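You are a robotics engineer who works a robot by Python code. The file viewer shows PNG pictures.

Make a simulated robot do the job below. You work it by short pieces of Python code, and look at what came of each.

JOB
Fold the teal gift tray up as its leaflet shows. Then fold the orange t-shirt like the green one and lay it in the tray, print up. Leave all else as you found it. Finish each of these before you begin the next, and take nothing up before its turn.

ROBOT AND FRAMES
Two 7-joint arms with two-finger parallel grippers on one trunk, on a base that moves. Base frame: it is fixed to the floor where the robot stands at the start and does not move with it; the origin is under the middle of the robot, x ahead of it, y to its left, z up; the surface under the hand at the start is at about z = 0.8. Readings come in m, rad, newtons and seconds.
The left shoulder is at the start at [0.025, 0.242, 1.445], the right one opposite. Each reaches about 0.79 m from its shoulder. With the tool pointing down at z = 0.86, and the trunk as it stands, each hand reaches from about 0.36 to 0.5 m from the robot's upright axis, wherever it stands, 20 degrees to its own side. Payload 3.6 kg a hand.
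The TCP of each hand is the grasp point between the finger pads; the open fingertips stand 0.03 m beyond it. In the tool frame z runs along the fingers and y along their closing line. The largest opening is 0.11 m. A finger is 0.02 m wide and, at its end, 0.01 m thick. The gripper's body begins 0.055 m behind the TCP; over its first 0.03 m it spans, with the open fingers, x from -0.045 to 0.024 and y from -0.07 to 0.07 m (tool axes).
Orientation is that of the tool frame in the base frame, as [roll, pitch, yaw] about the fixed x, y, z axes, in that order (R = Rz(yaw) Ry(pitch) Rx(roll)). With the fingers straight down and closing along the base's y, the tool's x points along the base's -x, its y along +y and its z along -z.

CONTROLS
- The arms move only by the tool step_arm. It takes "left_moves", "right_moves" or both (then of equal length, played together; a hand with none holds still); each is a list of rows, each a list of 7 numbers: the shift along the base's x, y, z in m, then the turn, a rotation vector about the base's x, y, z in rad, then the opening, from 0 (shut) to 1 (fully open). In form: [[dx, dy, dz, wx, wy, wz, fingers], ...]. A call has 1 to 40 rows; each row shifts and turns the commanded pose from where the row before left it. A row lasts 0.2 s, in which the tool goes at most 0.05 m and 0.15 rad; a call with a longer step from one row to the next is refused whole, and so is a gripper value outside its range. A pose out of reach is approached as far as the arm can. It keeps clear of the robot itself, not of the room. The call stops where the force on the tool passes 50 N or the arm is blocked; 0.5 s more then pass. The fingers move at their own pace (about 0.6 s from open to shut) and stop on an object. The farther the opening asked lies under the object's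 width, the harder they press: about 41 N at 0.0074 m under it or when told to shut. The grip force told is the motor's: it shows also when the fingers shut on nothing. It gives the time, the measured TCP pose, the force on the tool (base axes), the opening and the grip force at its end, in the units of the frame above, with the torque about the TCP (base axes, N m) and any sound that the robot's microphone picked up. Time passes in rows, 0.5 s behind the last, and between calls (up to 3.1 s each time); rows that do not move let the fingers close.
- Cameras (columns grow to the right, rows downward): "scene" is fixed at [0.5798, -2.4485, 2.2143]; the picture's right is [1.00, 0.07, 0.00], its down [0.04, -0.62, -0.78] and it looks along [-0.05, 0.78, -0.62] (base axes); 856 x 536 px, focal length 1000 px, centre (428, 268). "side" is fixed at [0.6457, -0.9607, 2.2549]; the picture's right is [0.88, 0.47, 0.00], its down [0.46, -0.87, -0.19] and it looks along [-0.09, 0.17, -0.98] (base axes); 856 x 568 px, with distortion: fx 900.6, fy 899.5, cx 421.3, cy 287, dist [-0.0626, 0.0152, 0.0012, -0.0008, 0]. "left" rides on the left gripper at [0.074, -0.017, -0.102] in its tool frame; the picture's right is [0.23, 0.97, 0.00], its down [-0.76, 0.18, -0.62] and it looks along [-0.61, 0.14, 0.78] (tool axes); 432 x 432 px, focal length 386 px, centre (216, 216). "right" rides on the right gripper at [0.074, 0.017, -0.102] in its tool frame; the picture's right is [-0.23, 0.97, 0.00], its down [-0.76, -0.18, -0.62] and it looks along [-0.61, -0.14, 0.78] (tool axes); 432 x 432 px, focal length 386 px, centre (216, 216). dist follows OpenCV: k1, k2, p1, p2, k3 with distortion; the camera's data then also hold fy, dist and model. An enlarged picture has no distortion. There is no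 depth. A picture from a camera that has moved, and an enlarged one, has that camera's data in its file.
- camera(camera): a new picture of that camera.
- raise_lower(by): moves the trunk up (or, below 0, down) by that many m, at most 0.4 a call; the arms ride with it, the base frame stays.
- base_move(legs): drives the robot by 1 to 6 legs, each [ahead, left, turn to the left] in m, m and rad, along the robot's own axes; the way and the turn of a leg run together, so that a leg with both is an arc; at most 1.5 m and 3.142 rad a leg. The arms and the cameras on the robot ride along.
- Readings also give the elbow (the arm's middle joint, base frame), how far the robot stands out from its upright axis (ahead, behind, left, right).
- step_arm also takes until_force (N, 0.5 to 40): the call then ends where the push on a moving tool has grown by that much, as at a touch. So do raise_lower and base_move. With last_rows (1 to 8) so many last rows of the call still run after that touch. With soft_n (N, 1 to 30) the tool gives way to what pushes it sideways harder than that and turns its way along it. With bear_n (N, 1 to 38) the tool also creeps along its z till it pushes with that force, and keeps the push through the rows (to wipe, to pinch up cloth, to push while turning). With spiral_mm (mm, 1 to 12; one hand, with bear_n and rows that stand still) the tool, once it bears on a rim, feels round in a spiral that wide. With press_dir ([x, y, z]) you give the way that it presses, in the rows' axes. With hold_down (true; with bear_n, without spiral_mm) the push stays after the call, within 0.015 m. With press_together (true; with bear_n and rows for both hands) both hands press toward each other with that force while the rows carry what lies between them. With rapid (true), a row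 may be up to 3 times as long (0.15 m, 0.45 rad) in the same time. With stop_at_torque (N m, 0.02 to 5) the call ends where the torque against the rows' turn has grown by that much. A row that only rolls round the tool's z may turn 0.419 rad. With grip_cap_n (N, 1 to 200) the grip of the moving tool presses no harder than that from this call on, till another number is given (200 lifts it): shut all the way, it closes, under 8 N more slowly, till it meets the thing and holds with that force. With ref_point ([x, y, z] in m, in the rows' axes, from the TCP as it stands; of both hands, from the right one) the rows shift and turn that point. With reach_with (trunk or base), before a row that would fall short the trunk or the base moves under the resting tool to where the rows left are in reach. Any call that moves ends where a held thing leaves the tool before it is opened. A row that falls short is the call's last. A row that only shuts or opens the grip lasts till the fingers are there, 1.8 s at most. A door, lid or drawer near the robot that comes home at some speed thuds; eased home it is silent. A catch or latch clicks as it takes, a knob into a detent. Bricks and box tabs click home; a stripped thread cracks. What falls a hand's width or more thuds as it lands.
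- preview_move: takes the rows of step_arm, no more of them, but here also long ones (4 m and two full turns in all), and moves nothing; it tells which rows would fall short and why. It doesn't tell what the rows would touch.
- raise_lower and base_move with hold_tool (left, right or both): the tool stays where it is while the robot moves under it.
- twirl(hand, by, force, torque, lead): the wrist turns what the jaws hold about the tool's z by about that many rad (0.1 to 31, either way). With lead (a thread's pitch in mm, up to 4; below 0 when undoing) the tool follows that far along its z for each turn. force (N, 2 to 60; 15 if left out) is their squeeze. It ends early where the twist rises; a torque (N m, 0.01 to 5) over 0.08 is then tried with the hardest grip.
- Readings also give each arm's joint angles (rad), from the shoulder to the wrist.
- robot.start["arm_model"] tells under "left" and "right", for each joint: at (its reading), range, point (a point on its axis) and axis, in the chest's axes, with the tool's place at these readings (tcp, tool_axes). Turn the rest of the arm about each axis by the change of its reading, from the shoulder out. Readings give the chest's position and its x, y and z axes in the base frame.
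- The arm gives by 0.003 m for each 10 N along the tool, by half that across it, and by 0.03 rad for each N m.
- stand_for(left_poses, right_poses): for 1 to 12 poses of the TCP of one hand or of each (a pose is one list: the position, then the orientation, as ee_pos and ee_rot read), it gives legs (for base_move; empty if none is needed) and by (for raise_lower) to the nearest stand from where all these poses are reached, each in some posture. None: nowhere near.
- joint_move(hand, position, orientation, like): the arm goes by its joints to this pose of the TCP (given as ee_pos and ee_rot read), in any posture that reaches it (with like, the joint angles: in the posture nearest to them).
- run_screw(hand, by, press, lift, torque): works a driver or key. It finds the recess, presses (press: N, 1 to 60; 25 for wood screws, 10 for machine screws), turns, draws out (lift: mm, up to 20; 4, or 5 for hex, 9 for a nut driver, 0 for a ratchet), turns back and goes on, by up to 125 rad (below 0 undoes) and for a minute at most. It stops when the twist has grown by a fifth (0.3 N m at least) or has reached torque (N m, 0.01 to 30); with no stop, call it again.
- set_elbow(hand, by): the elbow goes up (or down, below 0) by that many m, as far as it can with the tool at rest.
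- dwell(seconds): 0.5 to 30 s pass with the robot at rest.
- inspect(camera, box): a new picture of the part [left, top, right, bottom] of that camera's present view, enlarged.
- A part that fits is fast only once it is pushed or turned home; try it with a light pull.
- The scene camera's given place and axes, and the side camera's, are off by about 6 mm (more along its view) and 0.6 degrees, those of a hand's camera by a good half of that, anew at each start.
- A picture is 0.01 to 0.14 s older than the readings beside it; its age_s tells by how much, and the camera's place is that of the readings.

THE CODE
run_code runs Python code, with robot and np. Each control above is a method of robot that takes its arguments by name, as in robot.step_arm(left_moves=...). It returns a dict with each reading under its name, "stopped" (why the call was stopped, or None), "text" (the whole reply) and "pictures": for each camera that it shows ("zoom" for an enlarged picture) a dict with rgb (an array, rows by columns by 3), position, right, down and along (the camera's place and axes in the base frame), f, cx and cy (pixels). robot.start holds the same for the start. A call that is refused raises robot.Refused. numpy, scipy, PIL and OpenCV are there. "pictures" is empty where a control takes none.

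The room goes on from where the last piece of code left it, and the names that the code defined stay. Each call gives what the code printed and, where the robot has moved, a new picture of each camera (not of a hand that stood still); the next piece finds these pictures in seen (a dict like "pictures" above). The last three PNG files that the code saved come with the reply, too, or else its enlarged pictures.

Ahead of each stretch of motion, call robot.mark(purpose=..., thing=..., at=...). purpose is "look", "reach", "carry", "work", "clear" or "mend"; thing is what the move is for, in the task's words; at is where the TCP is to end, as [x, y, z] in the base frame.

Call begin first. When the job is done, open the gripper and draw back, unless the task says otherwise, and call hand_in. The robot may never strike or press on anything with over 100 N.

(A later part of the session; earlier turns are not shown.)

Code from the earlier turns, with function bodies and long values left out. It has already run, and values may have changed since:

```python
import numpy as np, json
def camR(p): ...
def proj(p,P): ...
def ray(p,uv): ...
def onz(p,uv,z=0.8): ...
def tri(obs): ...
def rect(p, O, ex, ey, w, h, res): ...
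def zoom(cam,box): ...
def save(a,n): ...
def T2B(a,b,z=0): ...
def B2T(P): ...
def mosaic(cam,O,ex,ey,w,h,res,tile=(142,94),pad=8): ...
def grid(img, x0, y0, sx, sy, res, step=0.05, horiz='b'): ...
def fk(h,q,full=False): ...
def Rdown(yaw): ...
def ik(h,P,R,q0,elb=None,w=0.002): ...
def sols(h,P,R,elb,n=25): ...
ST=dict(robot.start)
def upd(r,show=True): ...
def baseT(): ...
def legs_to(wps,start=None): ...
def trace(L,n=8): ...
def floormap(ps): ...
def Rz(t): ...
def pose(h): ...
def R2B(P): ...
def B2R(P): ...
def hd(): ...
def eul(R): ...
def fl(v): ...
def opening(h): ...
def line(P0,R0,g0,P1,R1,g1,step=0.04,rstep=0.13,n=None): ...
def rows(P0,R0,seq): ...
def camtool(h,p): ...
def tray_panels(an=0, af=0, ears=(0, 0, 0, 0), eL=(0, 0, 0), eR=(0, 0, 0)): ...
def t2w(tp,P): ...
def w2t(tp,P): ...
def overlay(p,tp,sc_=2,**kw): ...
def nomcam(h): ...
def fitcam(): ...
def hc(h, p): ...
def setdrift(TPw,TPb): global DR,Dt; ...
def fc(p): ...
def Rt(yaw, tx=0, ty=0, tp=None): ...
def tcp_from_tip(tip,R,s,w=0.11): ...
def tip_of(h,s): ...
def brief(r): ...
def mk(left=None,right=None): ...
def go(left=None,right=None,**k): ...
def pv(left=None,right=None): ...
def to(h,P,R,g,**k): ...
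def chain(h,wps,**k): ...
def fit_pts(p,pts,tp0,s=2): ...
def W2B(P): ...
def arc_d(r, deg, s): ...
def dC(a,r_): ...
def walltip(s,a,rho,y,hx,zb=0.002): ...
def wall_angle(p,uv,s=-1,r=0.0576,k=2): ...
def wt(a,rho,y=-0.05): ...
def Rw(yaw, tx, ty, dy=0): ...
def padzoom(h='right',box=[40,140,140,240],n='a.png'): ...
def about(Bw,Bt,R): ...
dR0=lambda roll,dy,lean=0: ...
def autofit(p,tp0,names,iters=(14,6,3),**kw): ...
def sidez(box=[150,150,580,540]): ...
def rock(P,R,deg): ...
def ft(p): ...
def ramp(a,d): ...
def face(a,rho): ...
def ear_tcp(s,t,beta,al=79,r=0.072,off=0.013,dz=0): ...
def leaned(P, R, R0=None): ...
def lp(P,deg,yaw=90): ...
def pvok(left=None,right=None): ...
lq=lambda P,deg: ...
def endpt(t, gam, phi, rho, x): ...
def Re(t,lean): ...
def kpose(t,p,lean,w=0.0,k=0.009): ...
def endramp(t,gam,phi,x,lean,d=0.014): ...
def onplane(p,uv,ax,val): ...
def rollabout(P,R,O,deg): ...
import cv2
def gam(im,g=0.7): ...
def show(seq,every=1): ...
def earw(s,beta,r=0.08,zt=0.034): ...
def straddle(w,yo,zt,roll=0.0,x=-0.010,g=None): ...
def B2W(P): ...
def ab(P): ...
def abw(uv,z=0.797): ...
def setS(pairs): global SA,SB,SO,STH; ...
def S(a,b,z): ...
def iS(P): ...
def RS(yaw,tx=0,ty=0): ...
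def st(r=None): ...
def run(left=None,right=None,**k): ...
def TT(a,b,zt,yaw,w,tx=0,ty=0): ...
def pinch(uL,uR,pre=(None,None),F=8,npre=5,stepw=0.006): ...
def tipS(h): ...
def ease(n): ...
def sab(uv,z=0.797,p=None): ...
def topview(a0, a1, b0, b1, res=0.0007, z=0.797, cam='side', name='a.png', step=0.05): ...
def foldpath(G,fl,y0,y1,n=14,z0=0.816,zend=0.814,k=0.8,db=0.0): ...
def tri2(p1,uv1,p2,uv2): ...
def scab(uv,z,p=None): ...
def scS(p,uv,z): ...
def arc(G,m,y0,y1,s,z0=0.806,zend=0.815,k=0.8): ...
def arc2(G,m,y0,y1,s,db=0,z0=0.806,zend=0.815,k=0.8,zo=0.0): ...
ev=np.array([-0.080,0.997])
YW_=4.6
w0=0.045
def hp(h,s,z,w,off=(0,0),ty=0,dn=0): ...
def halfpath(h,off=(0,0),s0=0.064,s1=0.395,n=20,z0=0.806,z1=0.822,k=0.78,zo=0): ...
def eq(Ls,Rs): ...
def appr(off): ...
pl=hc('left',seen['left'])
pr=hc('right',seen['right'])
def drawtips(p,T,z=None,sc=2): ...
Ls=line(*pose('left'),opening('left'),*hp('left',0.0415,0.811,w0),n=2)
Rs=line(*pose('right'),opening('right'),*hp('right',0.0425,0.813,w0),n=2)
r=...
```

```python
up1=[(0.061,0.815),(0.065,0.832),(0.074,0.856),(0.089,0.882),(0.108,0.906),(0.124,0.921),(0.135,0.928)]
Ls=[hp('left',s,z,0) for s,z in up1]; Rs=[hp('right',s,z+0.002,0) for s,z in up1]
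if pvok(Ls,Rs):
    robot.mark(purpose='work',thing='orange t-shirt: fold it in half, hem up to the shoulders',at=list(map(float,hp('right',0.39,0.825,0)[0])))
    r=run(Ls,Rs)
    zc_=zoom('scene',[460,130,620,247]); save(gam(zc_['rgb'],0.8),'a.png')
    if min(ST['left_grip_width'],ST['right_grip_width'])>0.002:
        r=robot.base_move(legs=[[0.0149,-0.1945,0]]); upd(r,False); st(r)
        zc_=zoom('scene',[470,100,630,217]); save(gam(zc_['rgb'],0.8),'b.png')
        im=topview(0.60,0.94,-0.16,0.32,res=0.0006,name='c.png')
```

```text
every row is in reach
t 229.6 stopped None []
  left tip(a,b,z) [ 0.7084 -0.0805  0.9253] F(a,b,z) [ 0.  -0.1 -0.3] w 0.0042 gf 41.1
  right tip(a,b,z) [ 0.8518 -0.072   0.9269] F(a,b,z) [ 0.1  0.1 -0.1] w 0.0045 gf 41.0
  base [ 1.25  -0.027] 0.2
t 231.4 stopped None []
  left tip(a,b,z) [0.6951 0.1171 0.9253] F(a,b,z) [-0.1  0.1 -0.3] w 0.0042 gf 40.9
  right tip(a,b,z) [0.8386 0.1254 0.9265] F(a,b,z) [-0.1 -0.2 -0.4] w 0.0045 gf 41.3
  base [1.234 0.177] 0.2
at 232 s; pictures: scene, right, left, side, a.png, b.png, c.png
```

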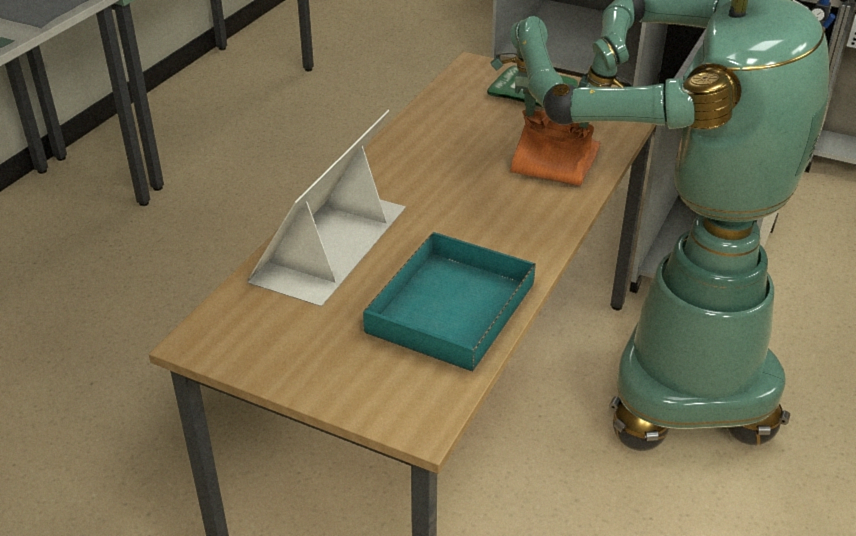

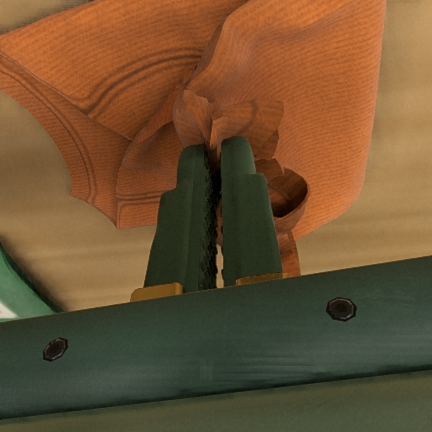

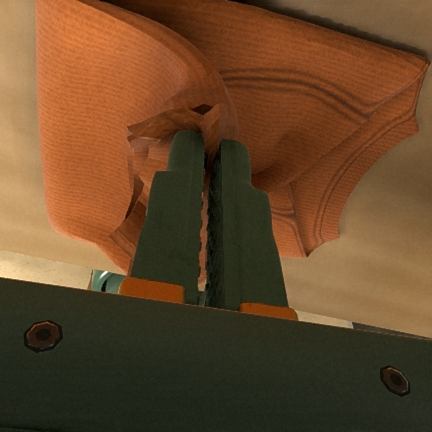

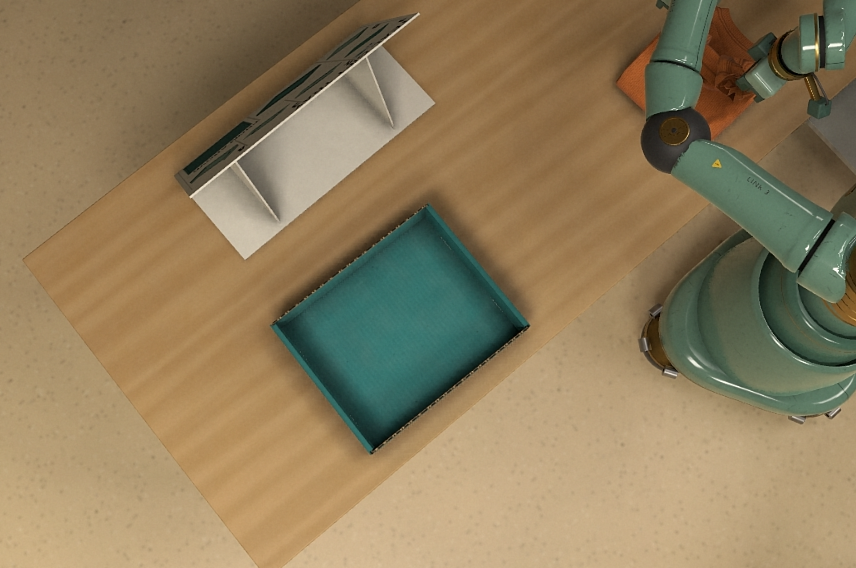

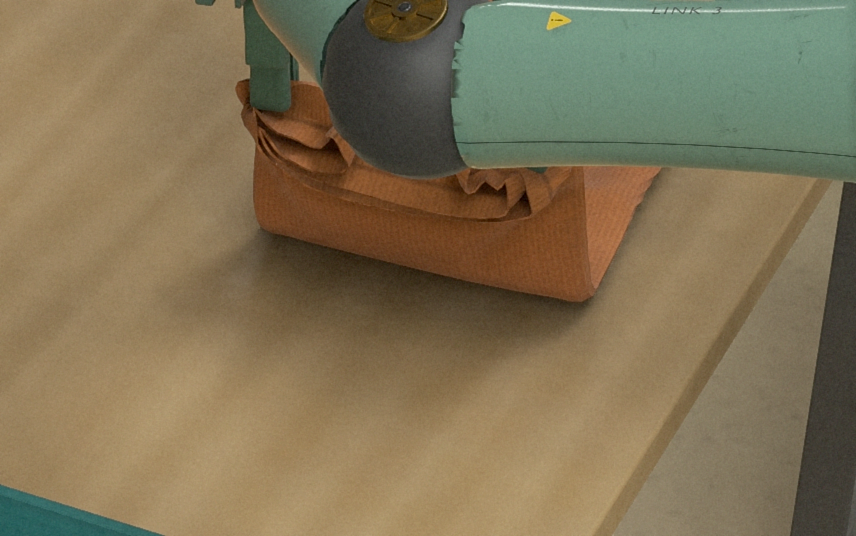

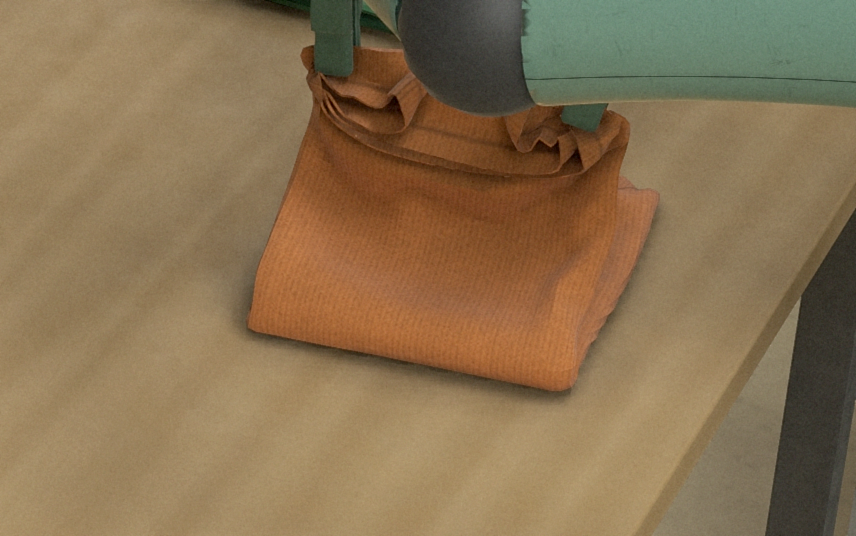

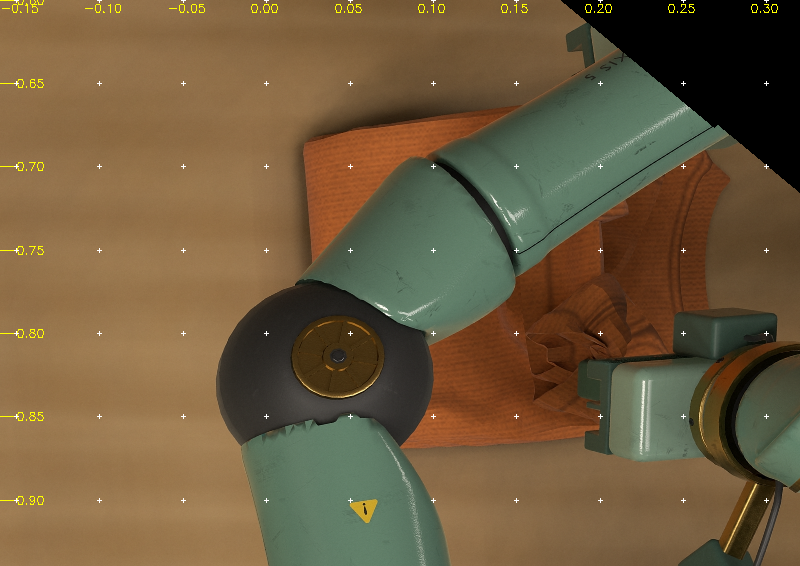

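```python
pl=hc('left',seen['left']); pr=hc('right',seen['right'])
for nm,p,uv,z in [('far edge',pl,(250,4),0.805),('far shoulder',pl,(430,60),0.803),('collar far',pl,(417,130),0.802),('collar near',pl,(340,239),0.802),('near shoulder',pl,(307,257),0.804),('fold a',pl,(37,10),0.812),('fold b',pl,(47,210),0.812),
                  ('R collar far',pr,(72,196),0.802),('R far shoulder',pr,(117,228),0.804),('R fold a',pr,(386,10),0.812),('R fold b',pr,(368,170),0.812),('R near edge',pr,(60,12),0.805),('R near edge',pr,(2,35),0.805)]:
    print(nm,np.round(iS(onz(p,uv,z)),4))
```

```text
far edge [0.6709 0.1298 0.805 ]
far shoulder [0.6658 0.2443 0.803 ]
collar far [0.7089 0.2686 0.802 ]
collar near [0.8231 0.2756 0.802 ]
near shoulder [0.8529 0.2581 0.804 ]
fold a [0.7086 0.0196 0.812 ]
fold b [0.863  0.0279 0.812 ]
R collar far [0.7097 0.2716 0.802 ]
R far shoulder [0.6606 0.2472 0.804 ]
R fold a [0.8335 0.0258 0.812 ]
R fold b [0.7058 0.017  0.812 ]
R near edge [0.8597 0.2098 0.805 ]
R near edge [0.8529 0.2496 0.805 ]
at 232 s; pictures: none, as the robot has not moved
```

```python
dn1=[(0.342,0.920),(0.354,0.906),(0.368,0.887),(0.381,0.866),(0.391,0.846),(0.398,0.831),(0.401,0.824)]
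Ls=[hp('left',s,z,0,dn=0.003) for s,z in dn1]; Rs=[hp('right',s,z+0.002,0,dn=0.003) for s,z in dn1]
if pvok(Ls,Rs):
    robot.mark(purpose='work',thing='orange t-shirt: fold it in half, hem up to the shoulders',at=list(map(float,Rs[-1][0])))
    r=run(Ls,Rs)
    zc_=zoom('scene',[490,110,630,200]); save(gam(zc_['rgb'],0.8),'b.png')
    im=topview(0.60,0.94,-0.08,0.34,res=0.0005,name='c.png')
```

```text
every row is in reach
t 233.6 stopped None []
  left tip(a,b,z) [0.69   0.1845 0.8238] F(a,b,z) [-0.1 -0.1  0.7] w 0.0042 gf 41.1
  right tip(a,b,z) [0.8341 0.1935 0.8258] F(a,b,z) [ 0.2 -0.1  0.8] w 0.0045 gf 41.2
  base [1.233 0.177] 0.1
at 234 s; pictures: scene, right, left, side, b.png, c.png
```

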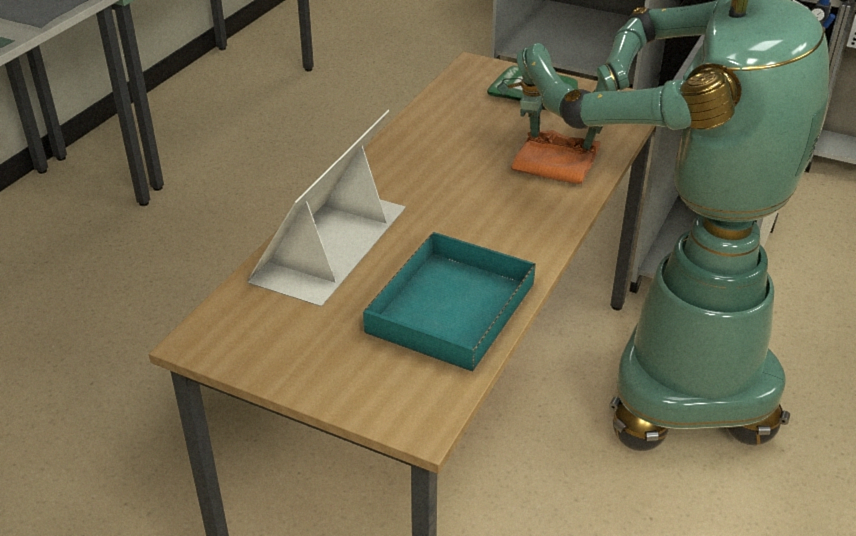

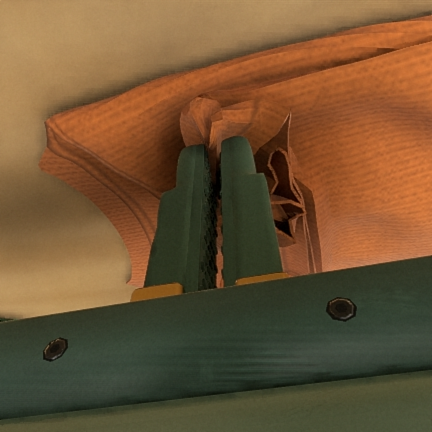

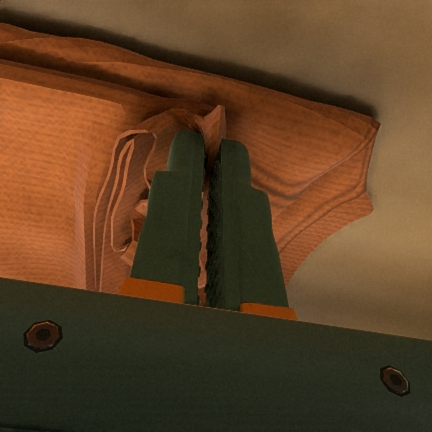

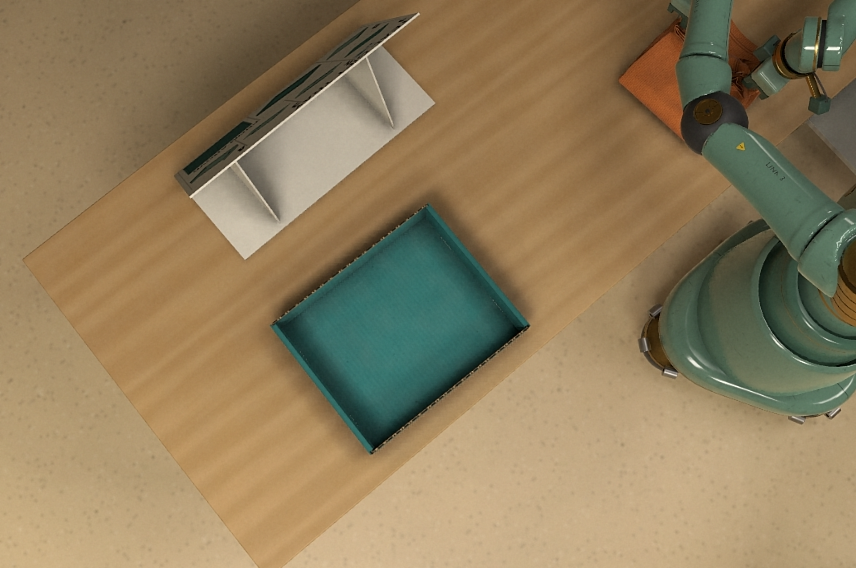

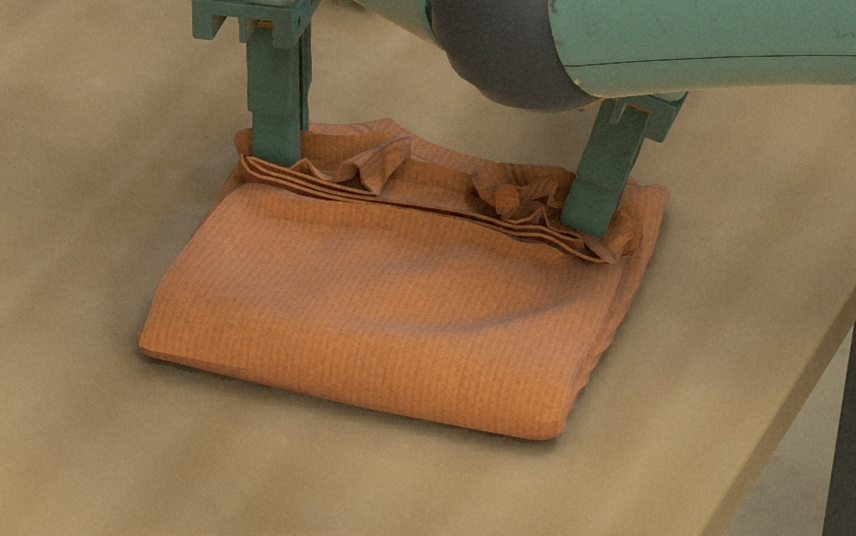

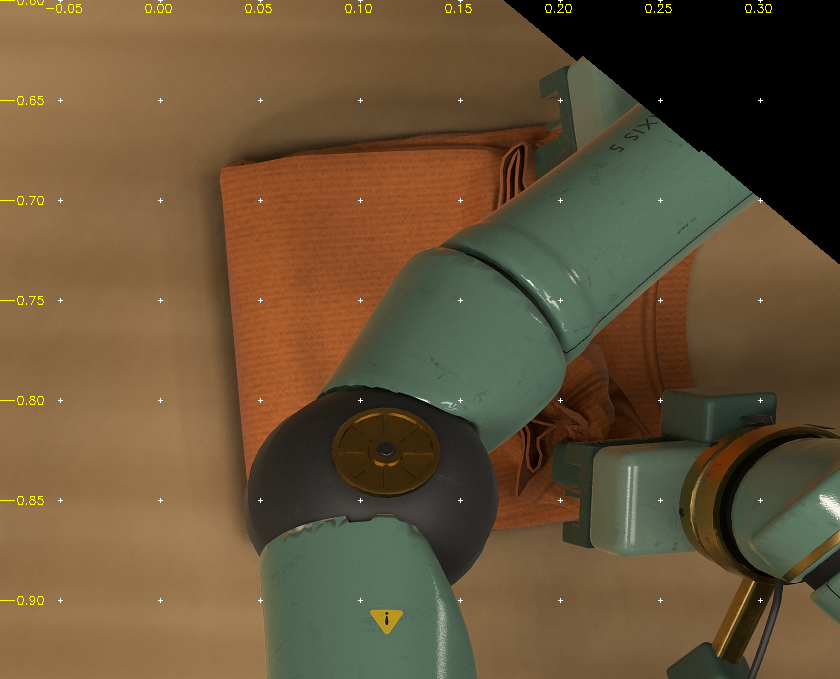

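```python
pts=[(0.402,0.825,-4,0),(0.406,0.826,-9,0.018),(0.414,0.827,-14,0.028),(0.428,0.827,-15,0.028),(0.446,0.826,-15,0.028),(0.465,0.825,-15,0.028),(0.482,0.826,-15,0.028),(0.492,0.838,-13,0.030),(0.488,0.864,-9,0.036),(0.462,0.884,-5,0.044),
     (0.420,0.890,-2,0.05),(0.375,0.888,0,0.05),(0.330,0.882,0,0.05),(0.292,0.874,0,0.05),(0.268,0.866,0,0.05),(0.260,0.862,0,0.05)]
Ls=[hp('left',s,z,w,ty=ty,dn=0.003) for s,z,ty,w in pts]; Rs=[hp('right',s,z+0.002,w,ty=-ty*-1,dn=0.003) for s,z,ty,w in pts]
print([np.round([x[1][:,2]@SA,x[1][:,2]@SB],2) for x in (Ls[4],Rs[4])])
if pvok(Ls,Rs):
    robot.mark(purpose='clear',thing='orange t-shirt: let go of the hem, smoothing it out',at=list(map(float,Rs[8][0])))
    r=run(Ls[:9],Rs[:9])
    zc_=zoom('scene',[490,110,630,200]); save(gam(zc_['rgb'],0.8),'b.png')
```

```text
[array([0.08, 0.26]), array([-0.2 ,  0.26])]
every row is in reach
t 236.2 stopped None []
  left tip(a,b,z) [0.6829 0.2701 0.8642] F(a,b,z) [-0.3 -0.2 -0.2] w 0.0363 gf 0.2
  right tip(a,b,z) [0.8279 0.278  0.8666] F(a,b,z) [-0.2  0.2  0.2] w 0.0357 gf 0.0
  base [1.233 0.177] 0.1
at 236 s; pictures: scene, right, left, side, b.png
```

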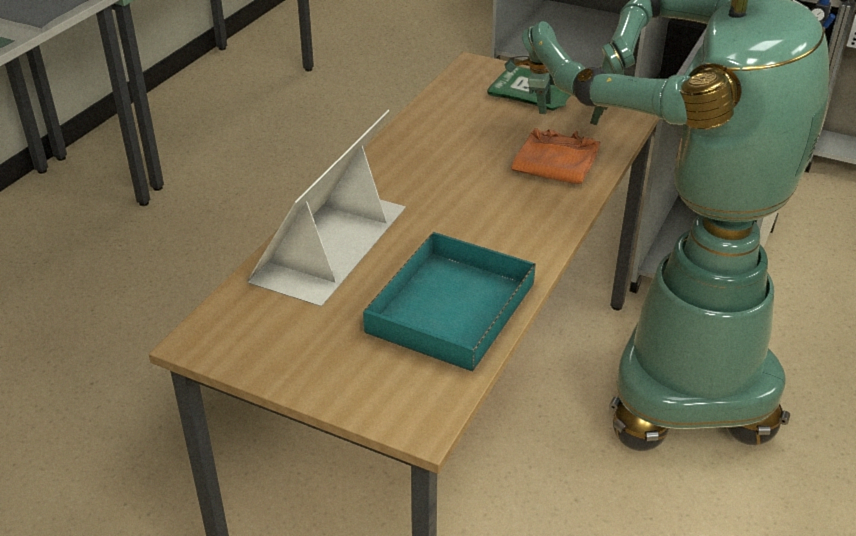

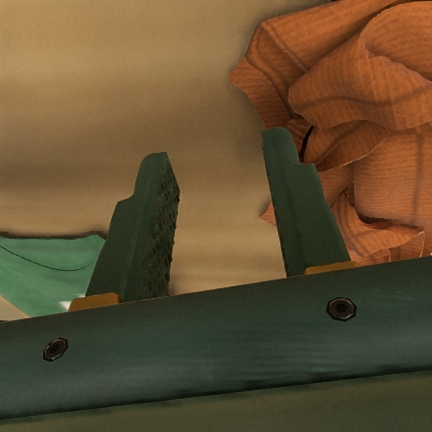

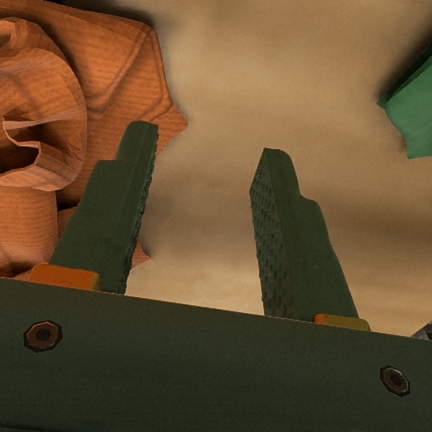

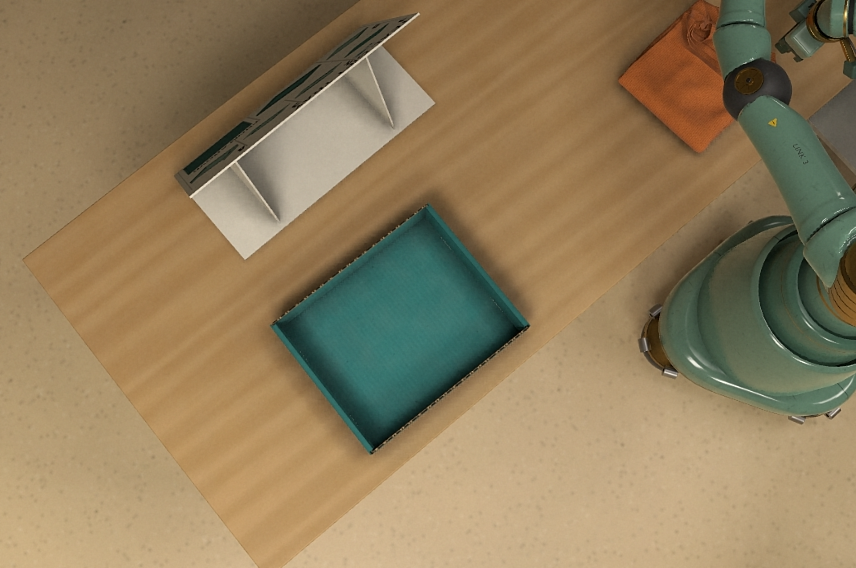

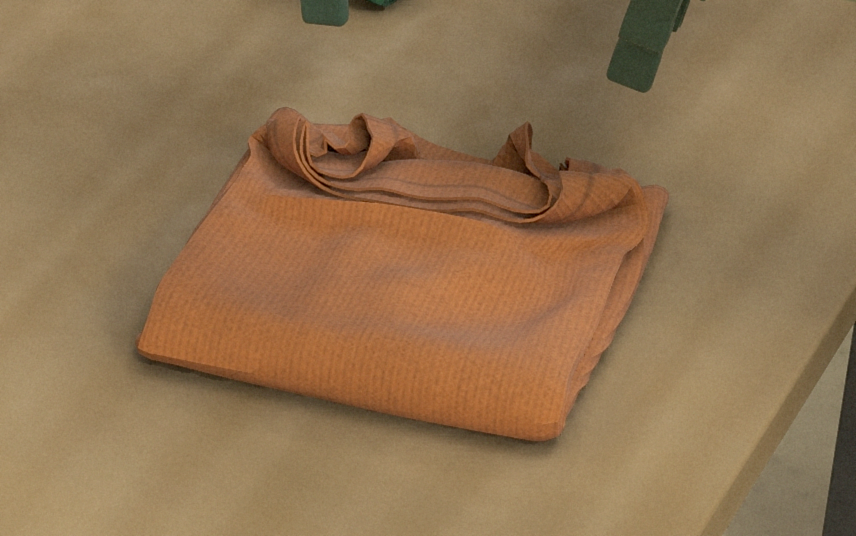

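```python
Lw=[TT(0.70,0.245,0.885,YW_-180,0.02,tx=-5,ty=-6),TT(0.760,0.125,0.880,YW_-180,0.0,tx=-5,ty=-6),TT(0.762,0.118,0.855,YW_-180,0.0,tx=-5,ty=-6)]
Rw_=[TT(0.86,0.215,0.888,YW_,0.045,tx=12,ty=-3),TT(0.905,0.05,0.885,YW_,0.05,tx=12),TT(0.905,0.025,0.870,YW_,0.05,tx=12)]
Ls=line(*pose('left'),opening('left'),*Lw[0],n=2)+line(*Lw[0],*Lw[1],n=5)+line(*Lw[1],*Lw[2],n=1)
Rs=line(*pose('right'),opening('right'),*Rw_[0],n=2)+line(*Rw_[0],*Rw_[1],n=5)+line(*Rw_[1],*Rw_[2],n=1)
print([round(float(np.linalg.norm((a[0]-0.11*a[1][:,2])-(b[0]-0.11*b[1][:,2]))),3) for a,b in zip(Ls,Rs)])
if pvok(Ls,Rs):
    robot.mark(purpose='reach',thing='orange t-shirt: the doubled-back middle of the hem',at=list(map(float,Ls[-1][0])))
    r=run(Ls,Rs)
    zc_=zoom('scene',[490,110,630,200]); save(gam(zc_['rgb'],0.8),'b.png')
    pl=hc('left',robot.camera(camera='left')['pictures']['left']); save(cv2.resize(gam(pl['rgb'],0.75),None,fx=2,fy=2),'a.png')
```

```text
[0.194, 0.202, 0.201, 0.199, 0.198, 0.196, 0.196, 0.201]
every row is in reach
t 238.4 stopped None []
  left tip(a,b,z) [0.762  0.1181 0.8549] F(a,b,z) [-0.4  0.1  0.3] w 0.0 gf 31.4
  right tip(a,b,z) [0.9052 0.0255 0.8699] F(a,b,z) [0.2 0.1 0.1] w 0.0507 gf 0.0
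  base [1.233 0.177] 0.1
at 238 s; pictures: scene, right, left, side, b.png, a.png
```

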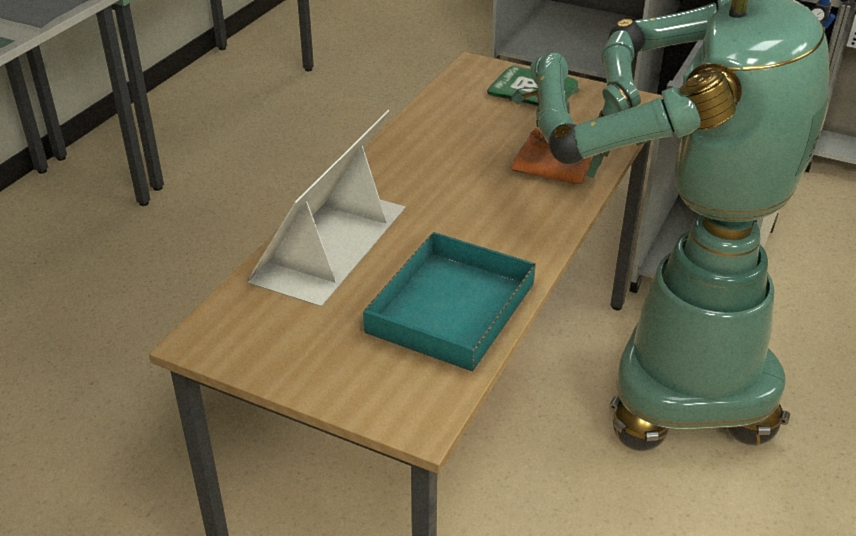

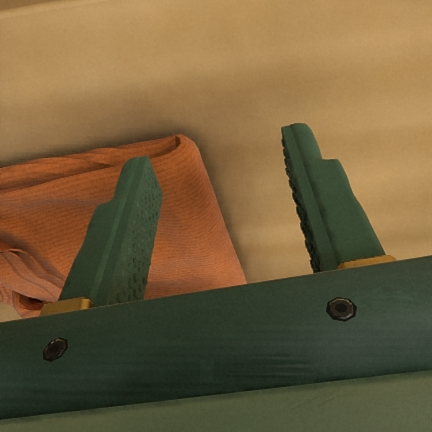

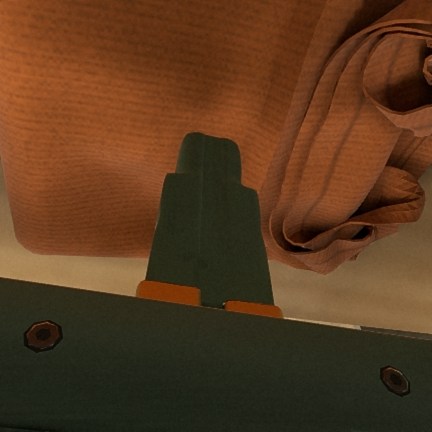

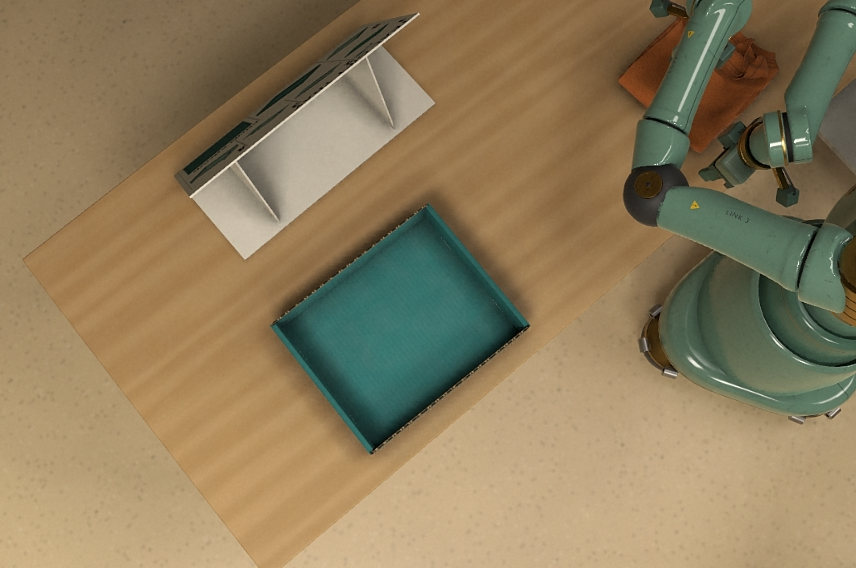

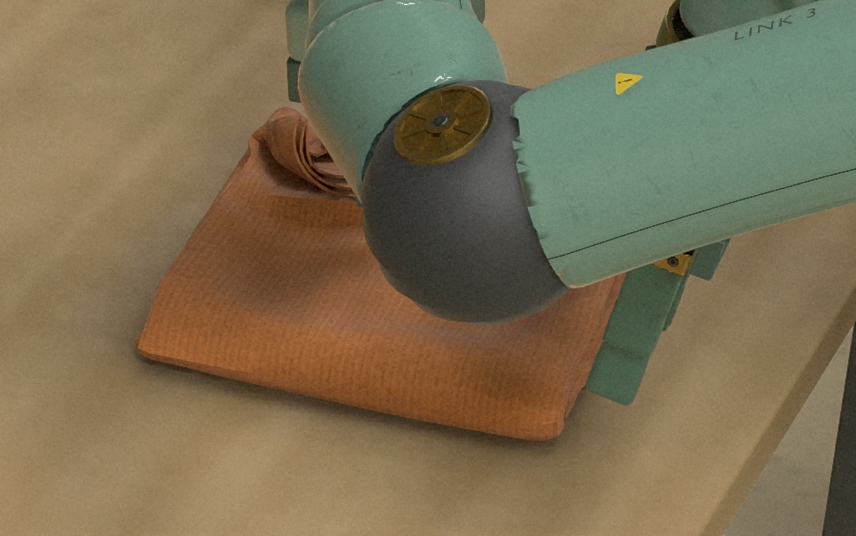

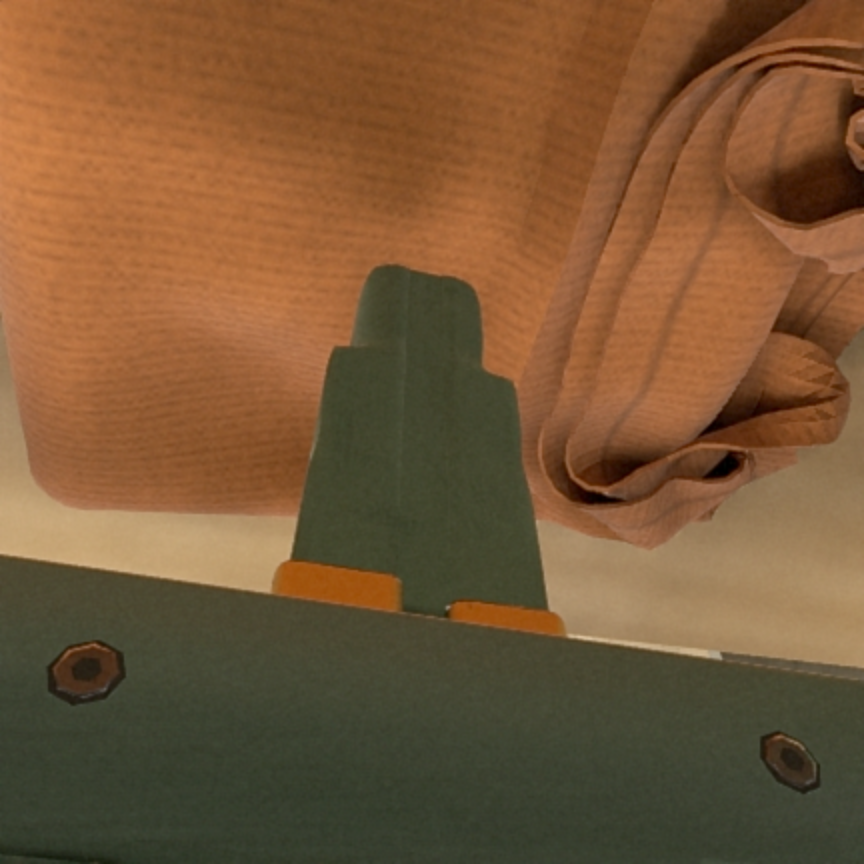

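```python
curve=np.array([(300,150),(312,182),(335,196),(400,207),(470,217),(530,223),(550,208)],float)
cs_=np.vstack([np.linspace(curve[i],curve[i+1],30) for i in range(len(curve)-1)])
zc0=zc_
OB=np.array([0.002,-0.008])  # hand-camera coordinates minus side-camera coordinates, now
for uv in [(650,135),(600,260),(570,360),(541,440)]:
    best=min((min(np.linalg.norm(iS(onz(pl,np.array(uv)/2,z))[:2]-(scS(zc0,c,z)[:2]+OB)) for c in cs_[::2]),z) for z in np.arange(0.81,0.85,0.002))
    print(uv,np.round(iS(onz(pl,np.array(uv)/2,best[1])),3),round(best[0],4))
print('loop',np.round(iS(onz(pl,(385,160),0.822)),3))
# check of the scene offset on the closed end's corners
pr=hc('right',seen['right'])
print('near fold corner: hand',np.round(iS(onz(pr,(186,138),0.806)),3),'scene',np.round(scS(zc0,(562,432),0.806),3))
```

```text
(650, 135) [0.732 0.161 0.816] 0.0009
(600, 260) [0.761 0.164 0.818] 0.0014
(570, 360) [0.79  0.17  0.818] 0.0011
(541, 440) [0.811 0.17  0.826] 0.0013
loop [0.762 0.21  0.822]
near fold corner: hand [0.87  0.045 0.806] scene [0.866 0.045 0.806]
at 238 s; pictures: none, as the robot has not moved
```

```python
Ls=line(*pose('left'),0.0,*TT(0.763,0.136,0.811,YW_-180,0.0,tx=-2,ty=-2),n=3)
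if pvok(left=Ls):
    robot.mark(purpose='work',thing='orange t-shirt: smooth the hem out flat',at=list(map(float,TT(0.759,0.188,0.81,YW_-180,0.1)[0])))
    r=run(left=Ls)
    r=robot.step_arm(left_moves=[[0,0,0,0,0,0,0.0]]*3,bear_n=4); upd(r,False); st(r)
    U=ev[0]*SA+ev[1]*SB; n=8; W=0.108
    rows_=[list(map(float,[*(U*(W/2/n) if i<n else np.zeros(3)),0,0,0,W*i/n/0.11])) for i in range(n+1)]
    r=robot.step_arm(left_moves=rows_); upd(r,False); st(r)
    pl=hc('left',robot.camera(camera='left')['pictures']['left']); save(cv2.resize(gam(pl['rgb'],0.75),None,fx=2,fy=2),'a.png')
    zd=zoom('side',[610,0,800,160]); save(gam(zd['rgb'],0.8),'c.png')
```

```text
every row is in reach
t 239.5 stopped None []
  left tip(a,b,z) [0.7627 0.1361 0.8111] F(a,b,z) [ 0.1 -0.3  0.7] w 0.0 gf 31.6
  right tip(a,b,z) [0.9049 0.0254 0.8698] F(a,b,z) [ 0.3 -0.2  0.2] w 0.0507 gf 0.1
  base [1.233 0.177] 0.2
t 240.4 stopped None []
  left tip(a,b,z) [0.7634 0.1366 0.8086] F(a,b,z) [-0.6 -0.7  1.6] w 0.0 gf 31.8
  right tip(a,b,z) [0.9049 0.0256 0.8698] F(a,b,z) [ 0.1 -0.1  0.3] w 0.0507 gf 0.2
  base [1.233 0.177] 0.1
t 243.0 stopped None []
  left tip(a,b,z) [0.7587 0.1895 0.8092] F(a,b,z) [-0.  -0.7  2.6] w 0.108 gf 0.9
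  right tip(a,b,z) [0.9051 0.0256 0.8698] F(a,b,z) [ 0.  -0.1  0.3] w 0.0507 gf 0.2
  base [1.233 0.177] 0.2
at 243 s; pictures: scene, left, side, a.png, c.png
```

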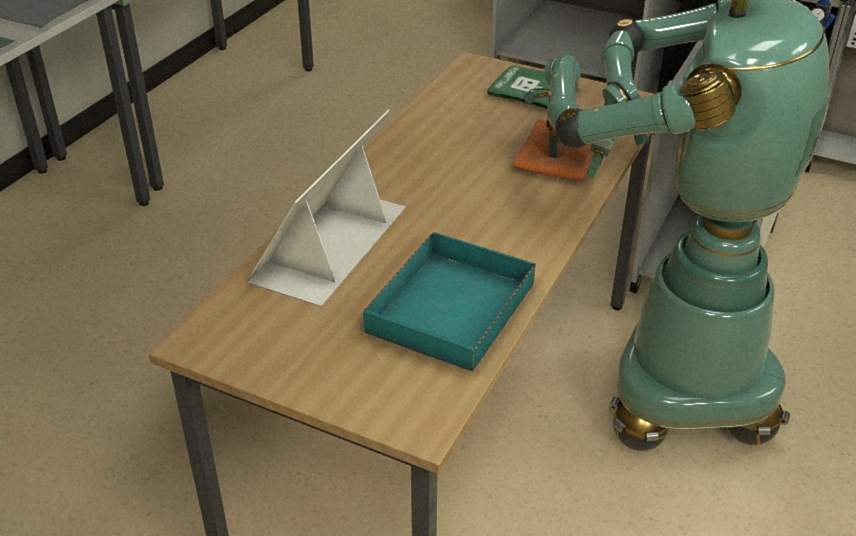

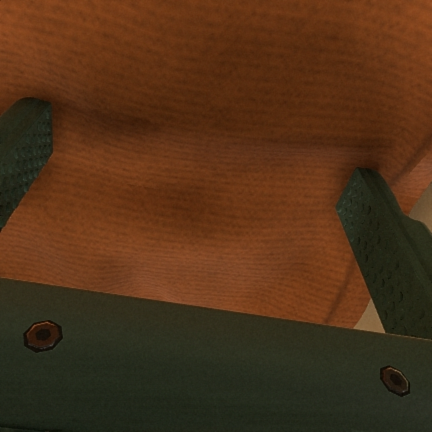

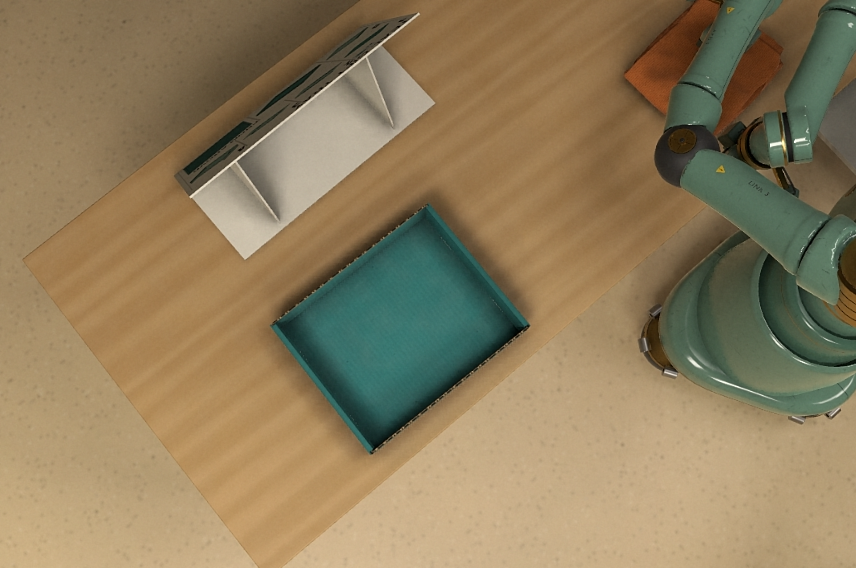

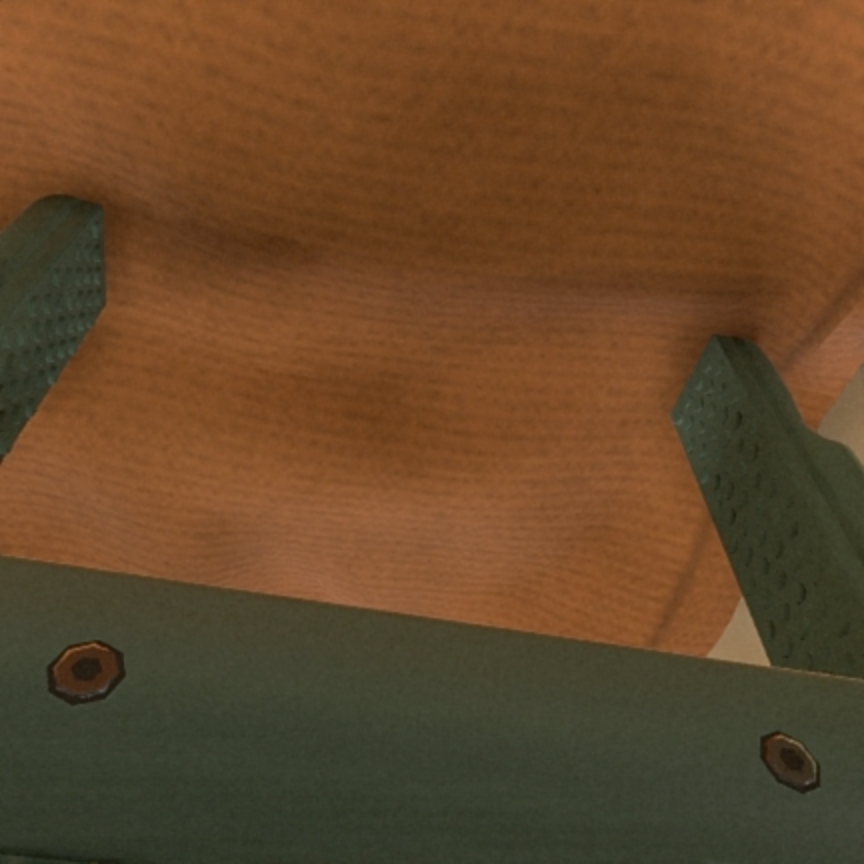

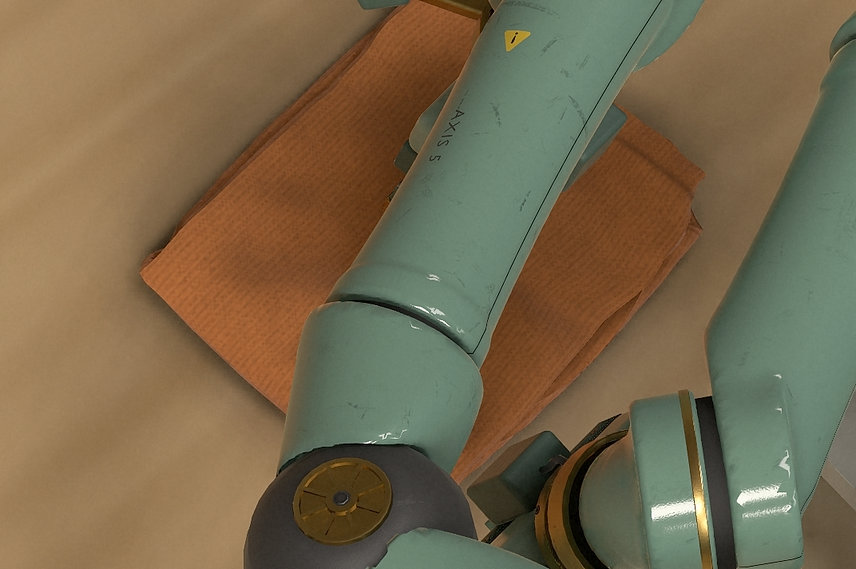

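```python
g=tipS('left')
L0=[TT(g[0],g[1],0.826,YW_-180,0.108,tx=-2,ty=-2),TT(g[0]-0.004,g[1]-0.008,0.850,YW_-180,0.10,tx=-3,ty=-1)]
Ls=L0+line(*L0[-1],*TT(0.706,0.044,0.862,YW_-180,0.05,tx=-5),n=5)
Rs=[(*pose('right'),0.05/0.11)]*4+line(*pose('right'),0.05/0.11,*TT(0.850,0.056,0.864,YW_,0.05,tx=12),n=3)
print([round(float(np.linalg.norm((a[0]-0.11*a[1][:,2])-(b[0]-0.11*b[1][:,2]))),3) for a,b in zip(Ls,Rs)])
if pvok(Ls,Rs):
    robot.mark(purpose='reach',thing='orange t-shirt: the closed end of the folded shirt',at=list(map(float,Rs[-1][0])))
    r=run(Ls,Rs)
    zc_=zoom('scene',[490,105,630,195]); save(gam(zc_['rgb'],0.8),'b.png')
    im=topview(0.60,0.94,-0.06,0.36,res=0.0005,name='c.png')
```

```text
[0.244, 0.242, 0.235, 0.231, 0.21, 0.195, 0.186]
every row is in reach
t 244.9 stopped None []
  left tip(a,b,z) [0.7062 0.0447 0.8613] F(a,b,z) [-0.2  0.1 -0.1] w 0.0498 gf 0.0
  right tip(a,b,z) [0.85   0.0561 0.8635] F(a,b,z) [-0.1 -0.2 -0.1] w 0.0507 gf 0.1
  base [1.233 0.177] 0.1
at 245 s; pictures: scene, right, left, side, b.png, c.png
```

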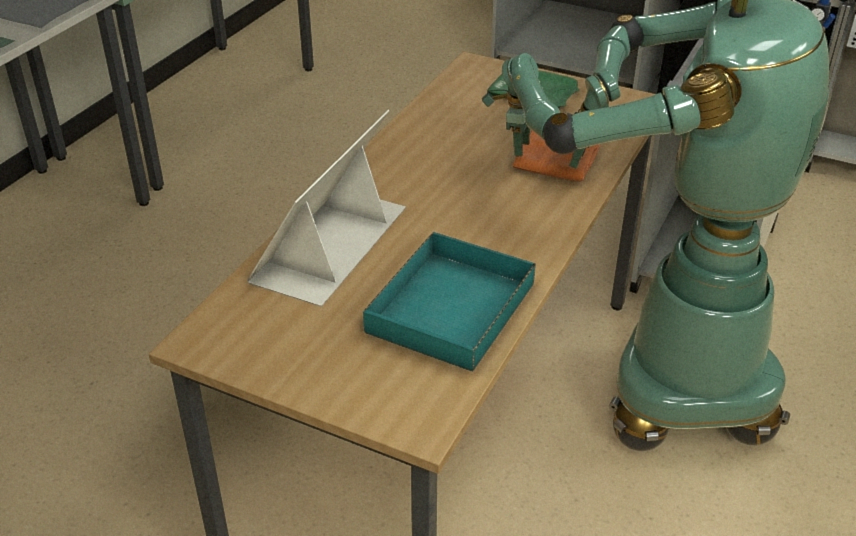

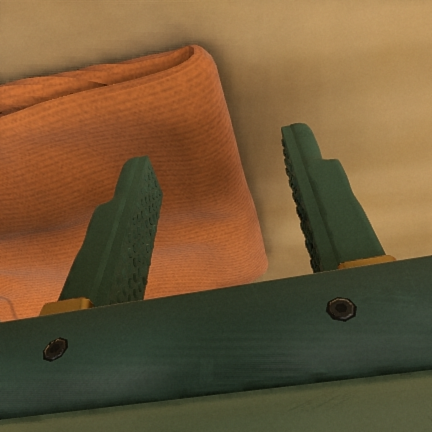

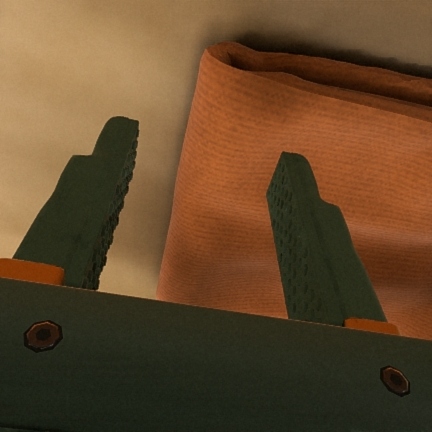

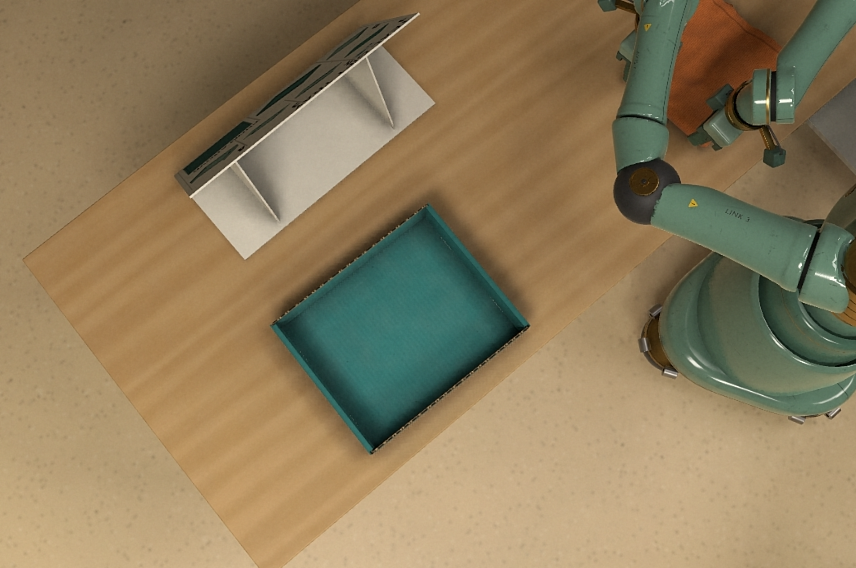

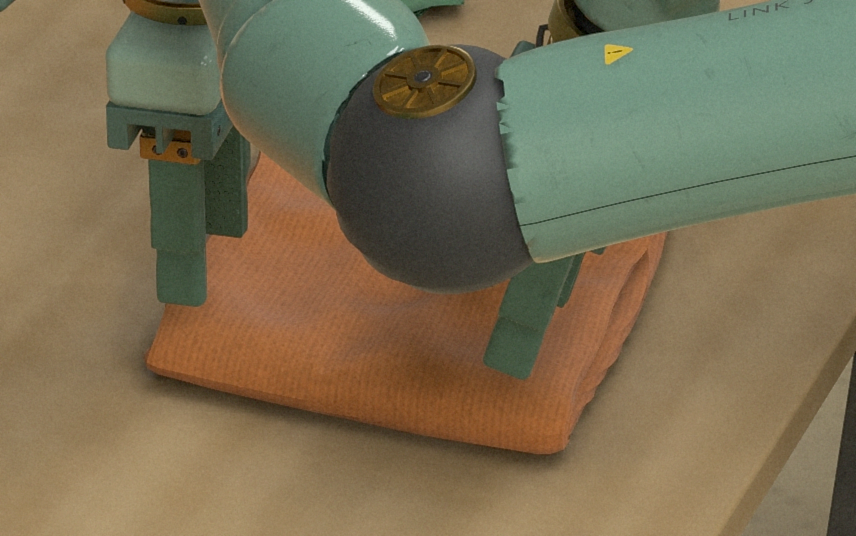

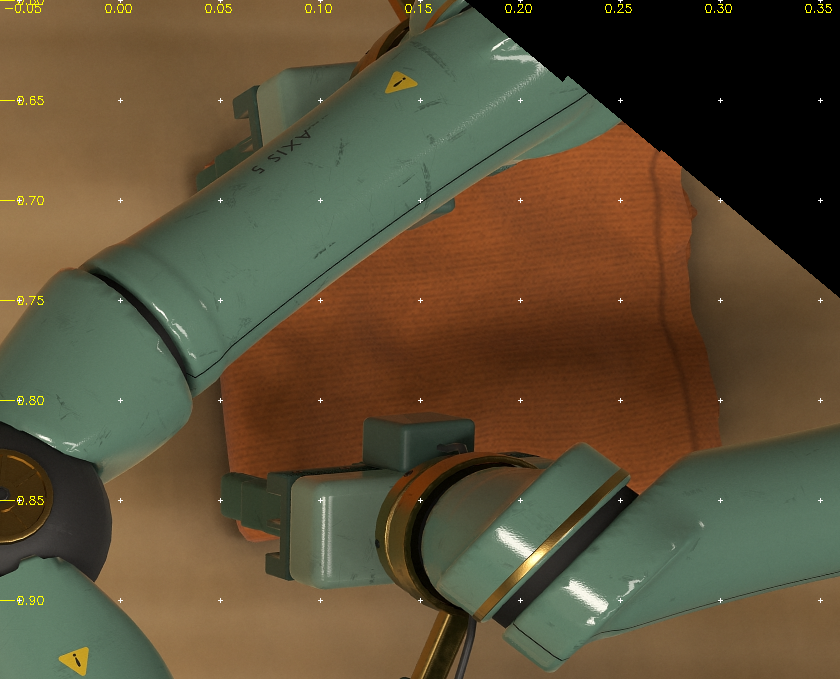

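```python
pl=hc('left',seen['left']); pr=hc('right',seen['right'])
for nm,p,uv,z in [('far corner',pl,(207,49),0.808),('end',pl,(188,125),0.809),('end',pl,(170,222),0.809),('end',pl,(157,297),0.809),('far top edge',pl,(280,73),0.817),('far top edge',pl,(400,104),0.818),('far bottom edge',pl,(350,64),0.803),
                  ('near corner',pr,(200,47),0.808),('end',pr,(228,110),0.809),('end',pr,(250,190),0.809),('end',pr,(268,262),0.809),('near top edge',pr,(130,80),0.817),('near top edge',pr,(10,114),0.818),('near bottom edge',pr,(100,63),0.803)]:
    print(nm,np.round(iS(onz(p,uv,z)),4))
# tray in side-camera table coordinates
pz=zoom('side',[260,190,540,465])
for nm,uv in dict(farR=(487,30),nearR=(697,281),nearL=(369,546),farL=(161,278)).items(): print(nm,sab(uv,0.853,pz))
```

```text
far corner [0.6884 0.0368 0.808 ]
end [0.7257 0.0384 0.809 ]
end [0.7935 0.0453 0.809 ]
end [0.8736 0.054  0.809 ]
far top edge [0.685  0.0681 0.817 ]
far top edge [0.6808 0.1234 0.818 ]
far bottom edge [0.6764 0.0998 0.803 ]
near corner [0.8703 0.058  0.808 ]
end [0.8362 0.0496 0.809 ]
end [0.7752 0.0431 0.809 ]
end [0.6898 0.0354 0.809 ]
near top edge [0.8649 0.0909 0.817 ]
near top edge [0.8576 0.1521 0.818 ]
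near bottom edge [0.8678 0.1061 0.803 ]
farR [ 0.6584 -0.3781]
nearR [ 0.9137 -0.3819]
nearL [ 0.9081 -0.7002]
farL [ 0.6503 -0.6955]
at 245 s; pictures: 596_zoom.png
```

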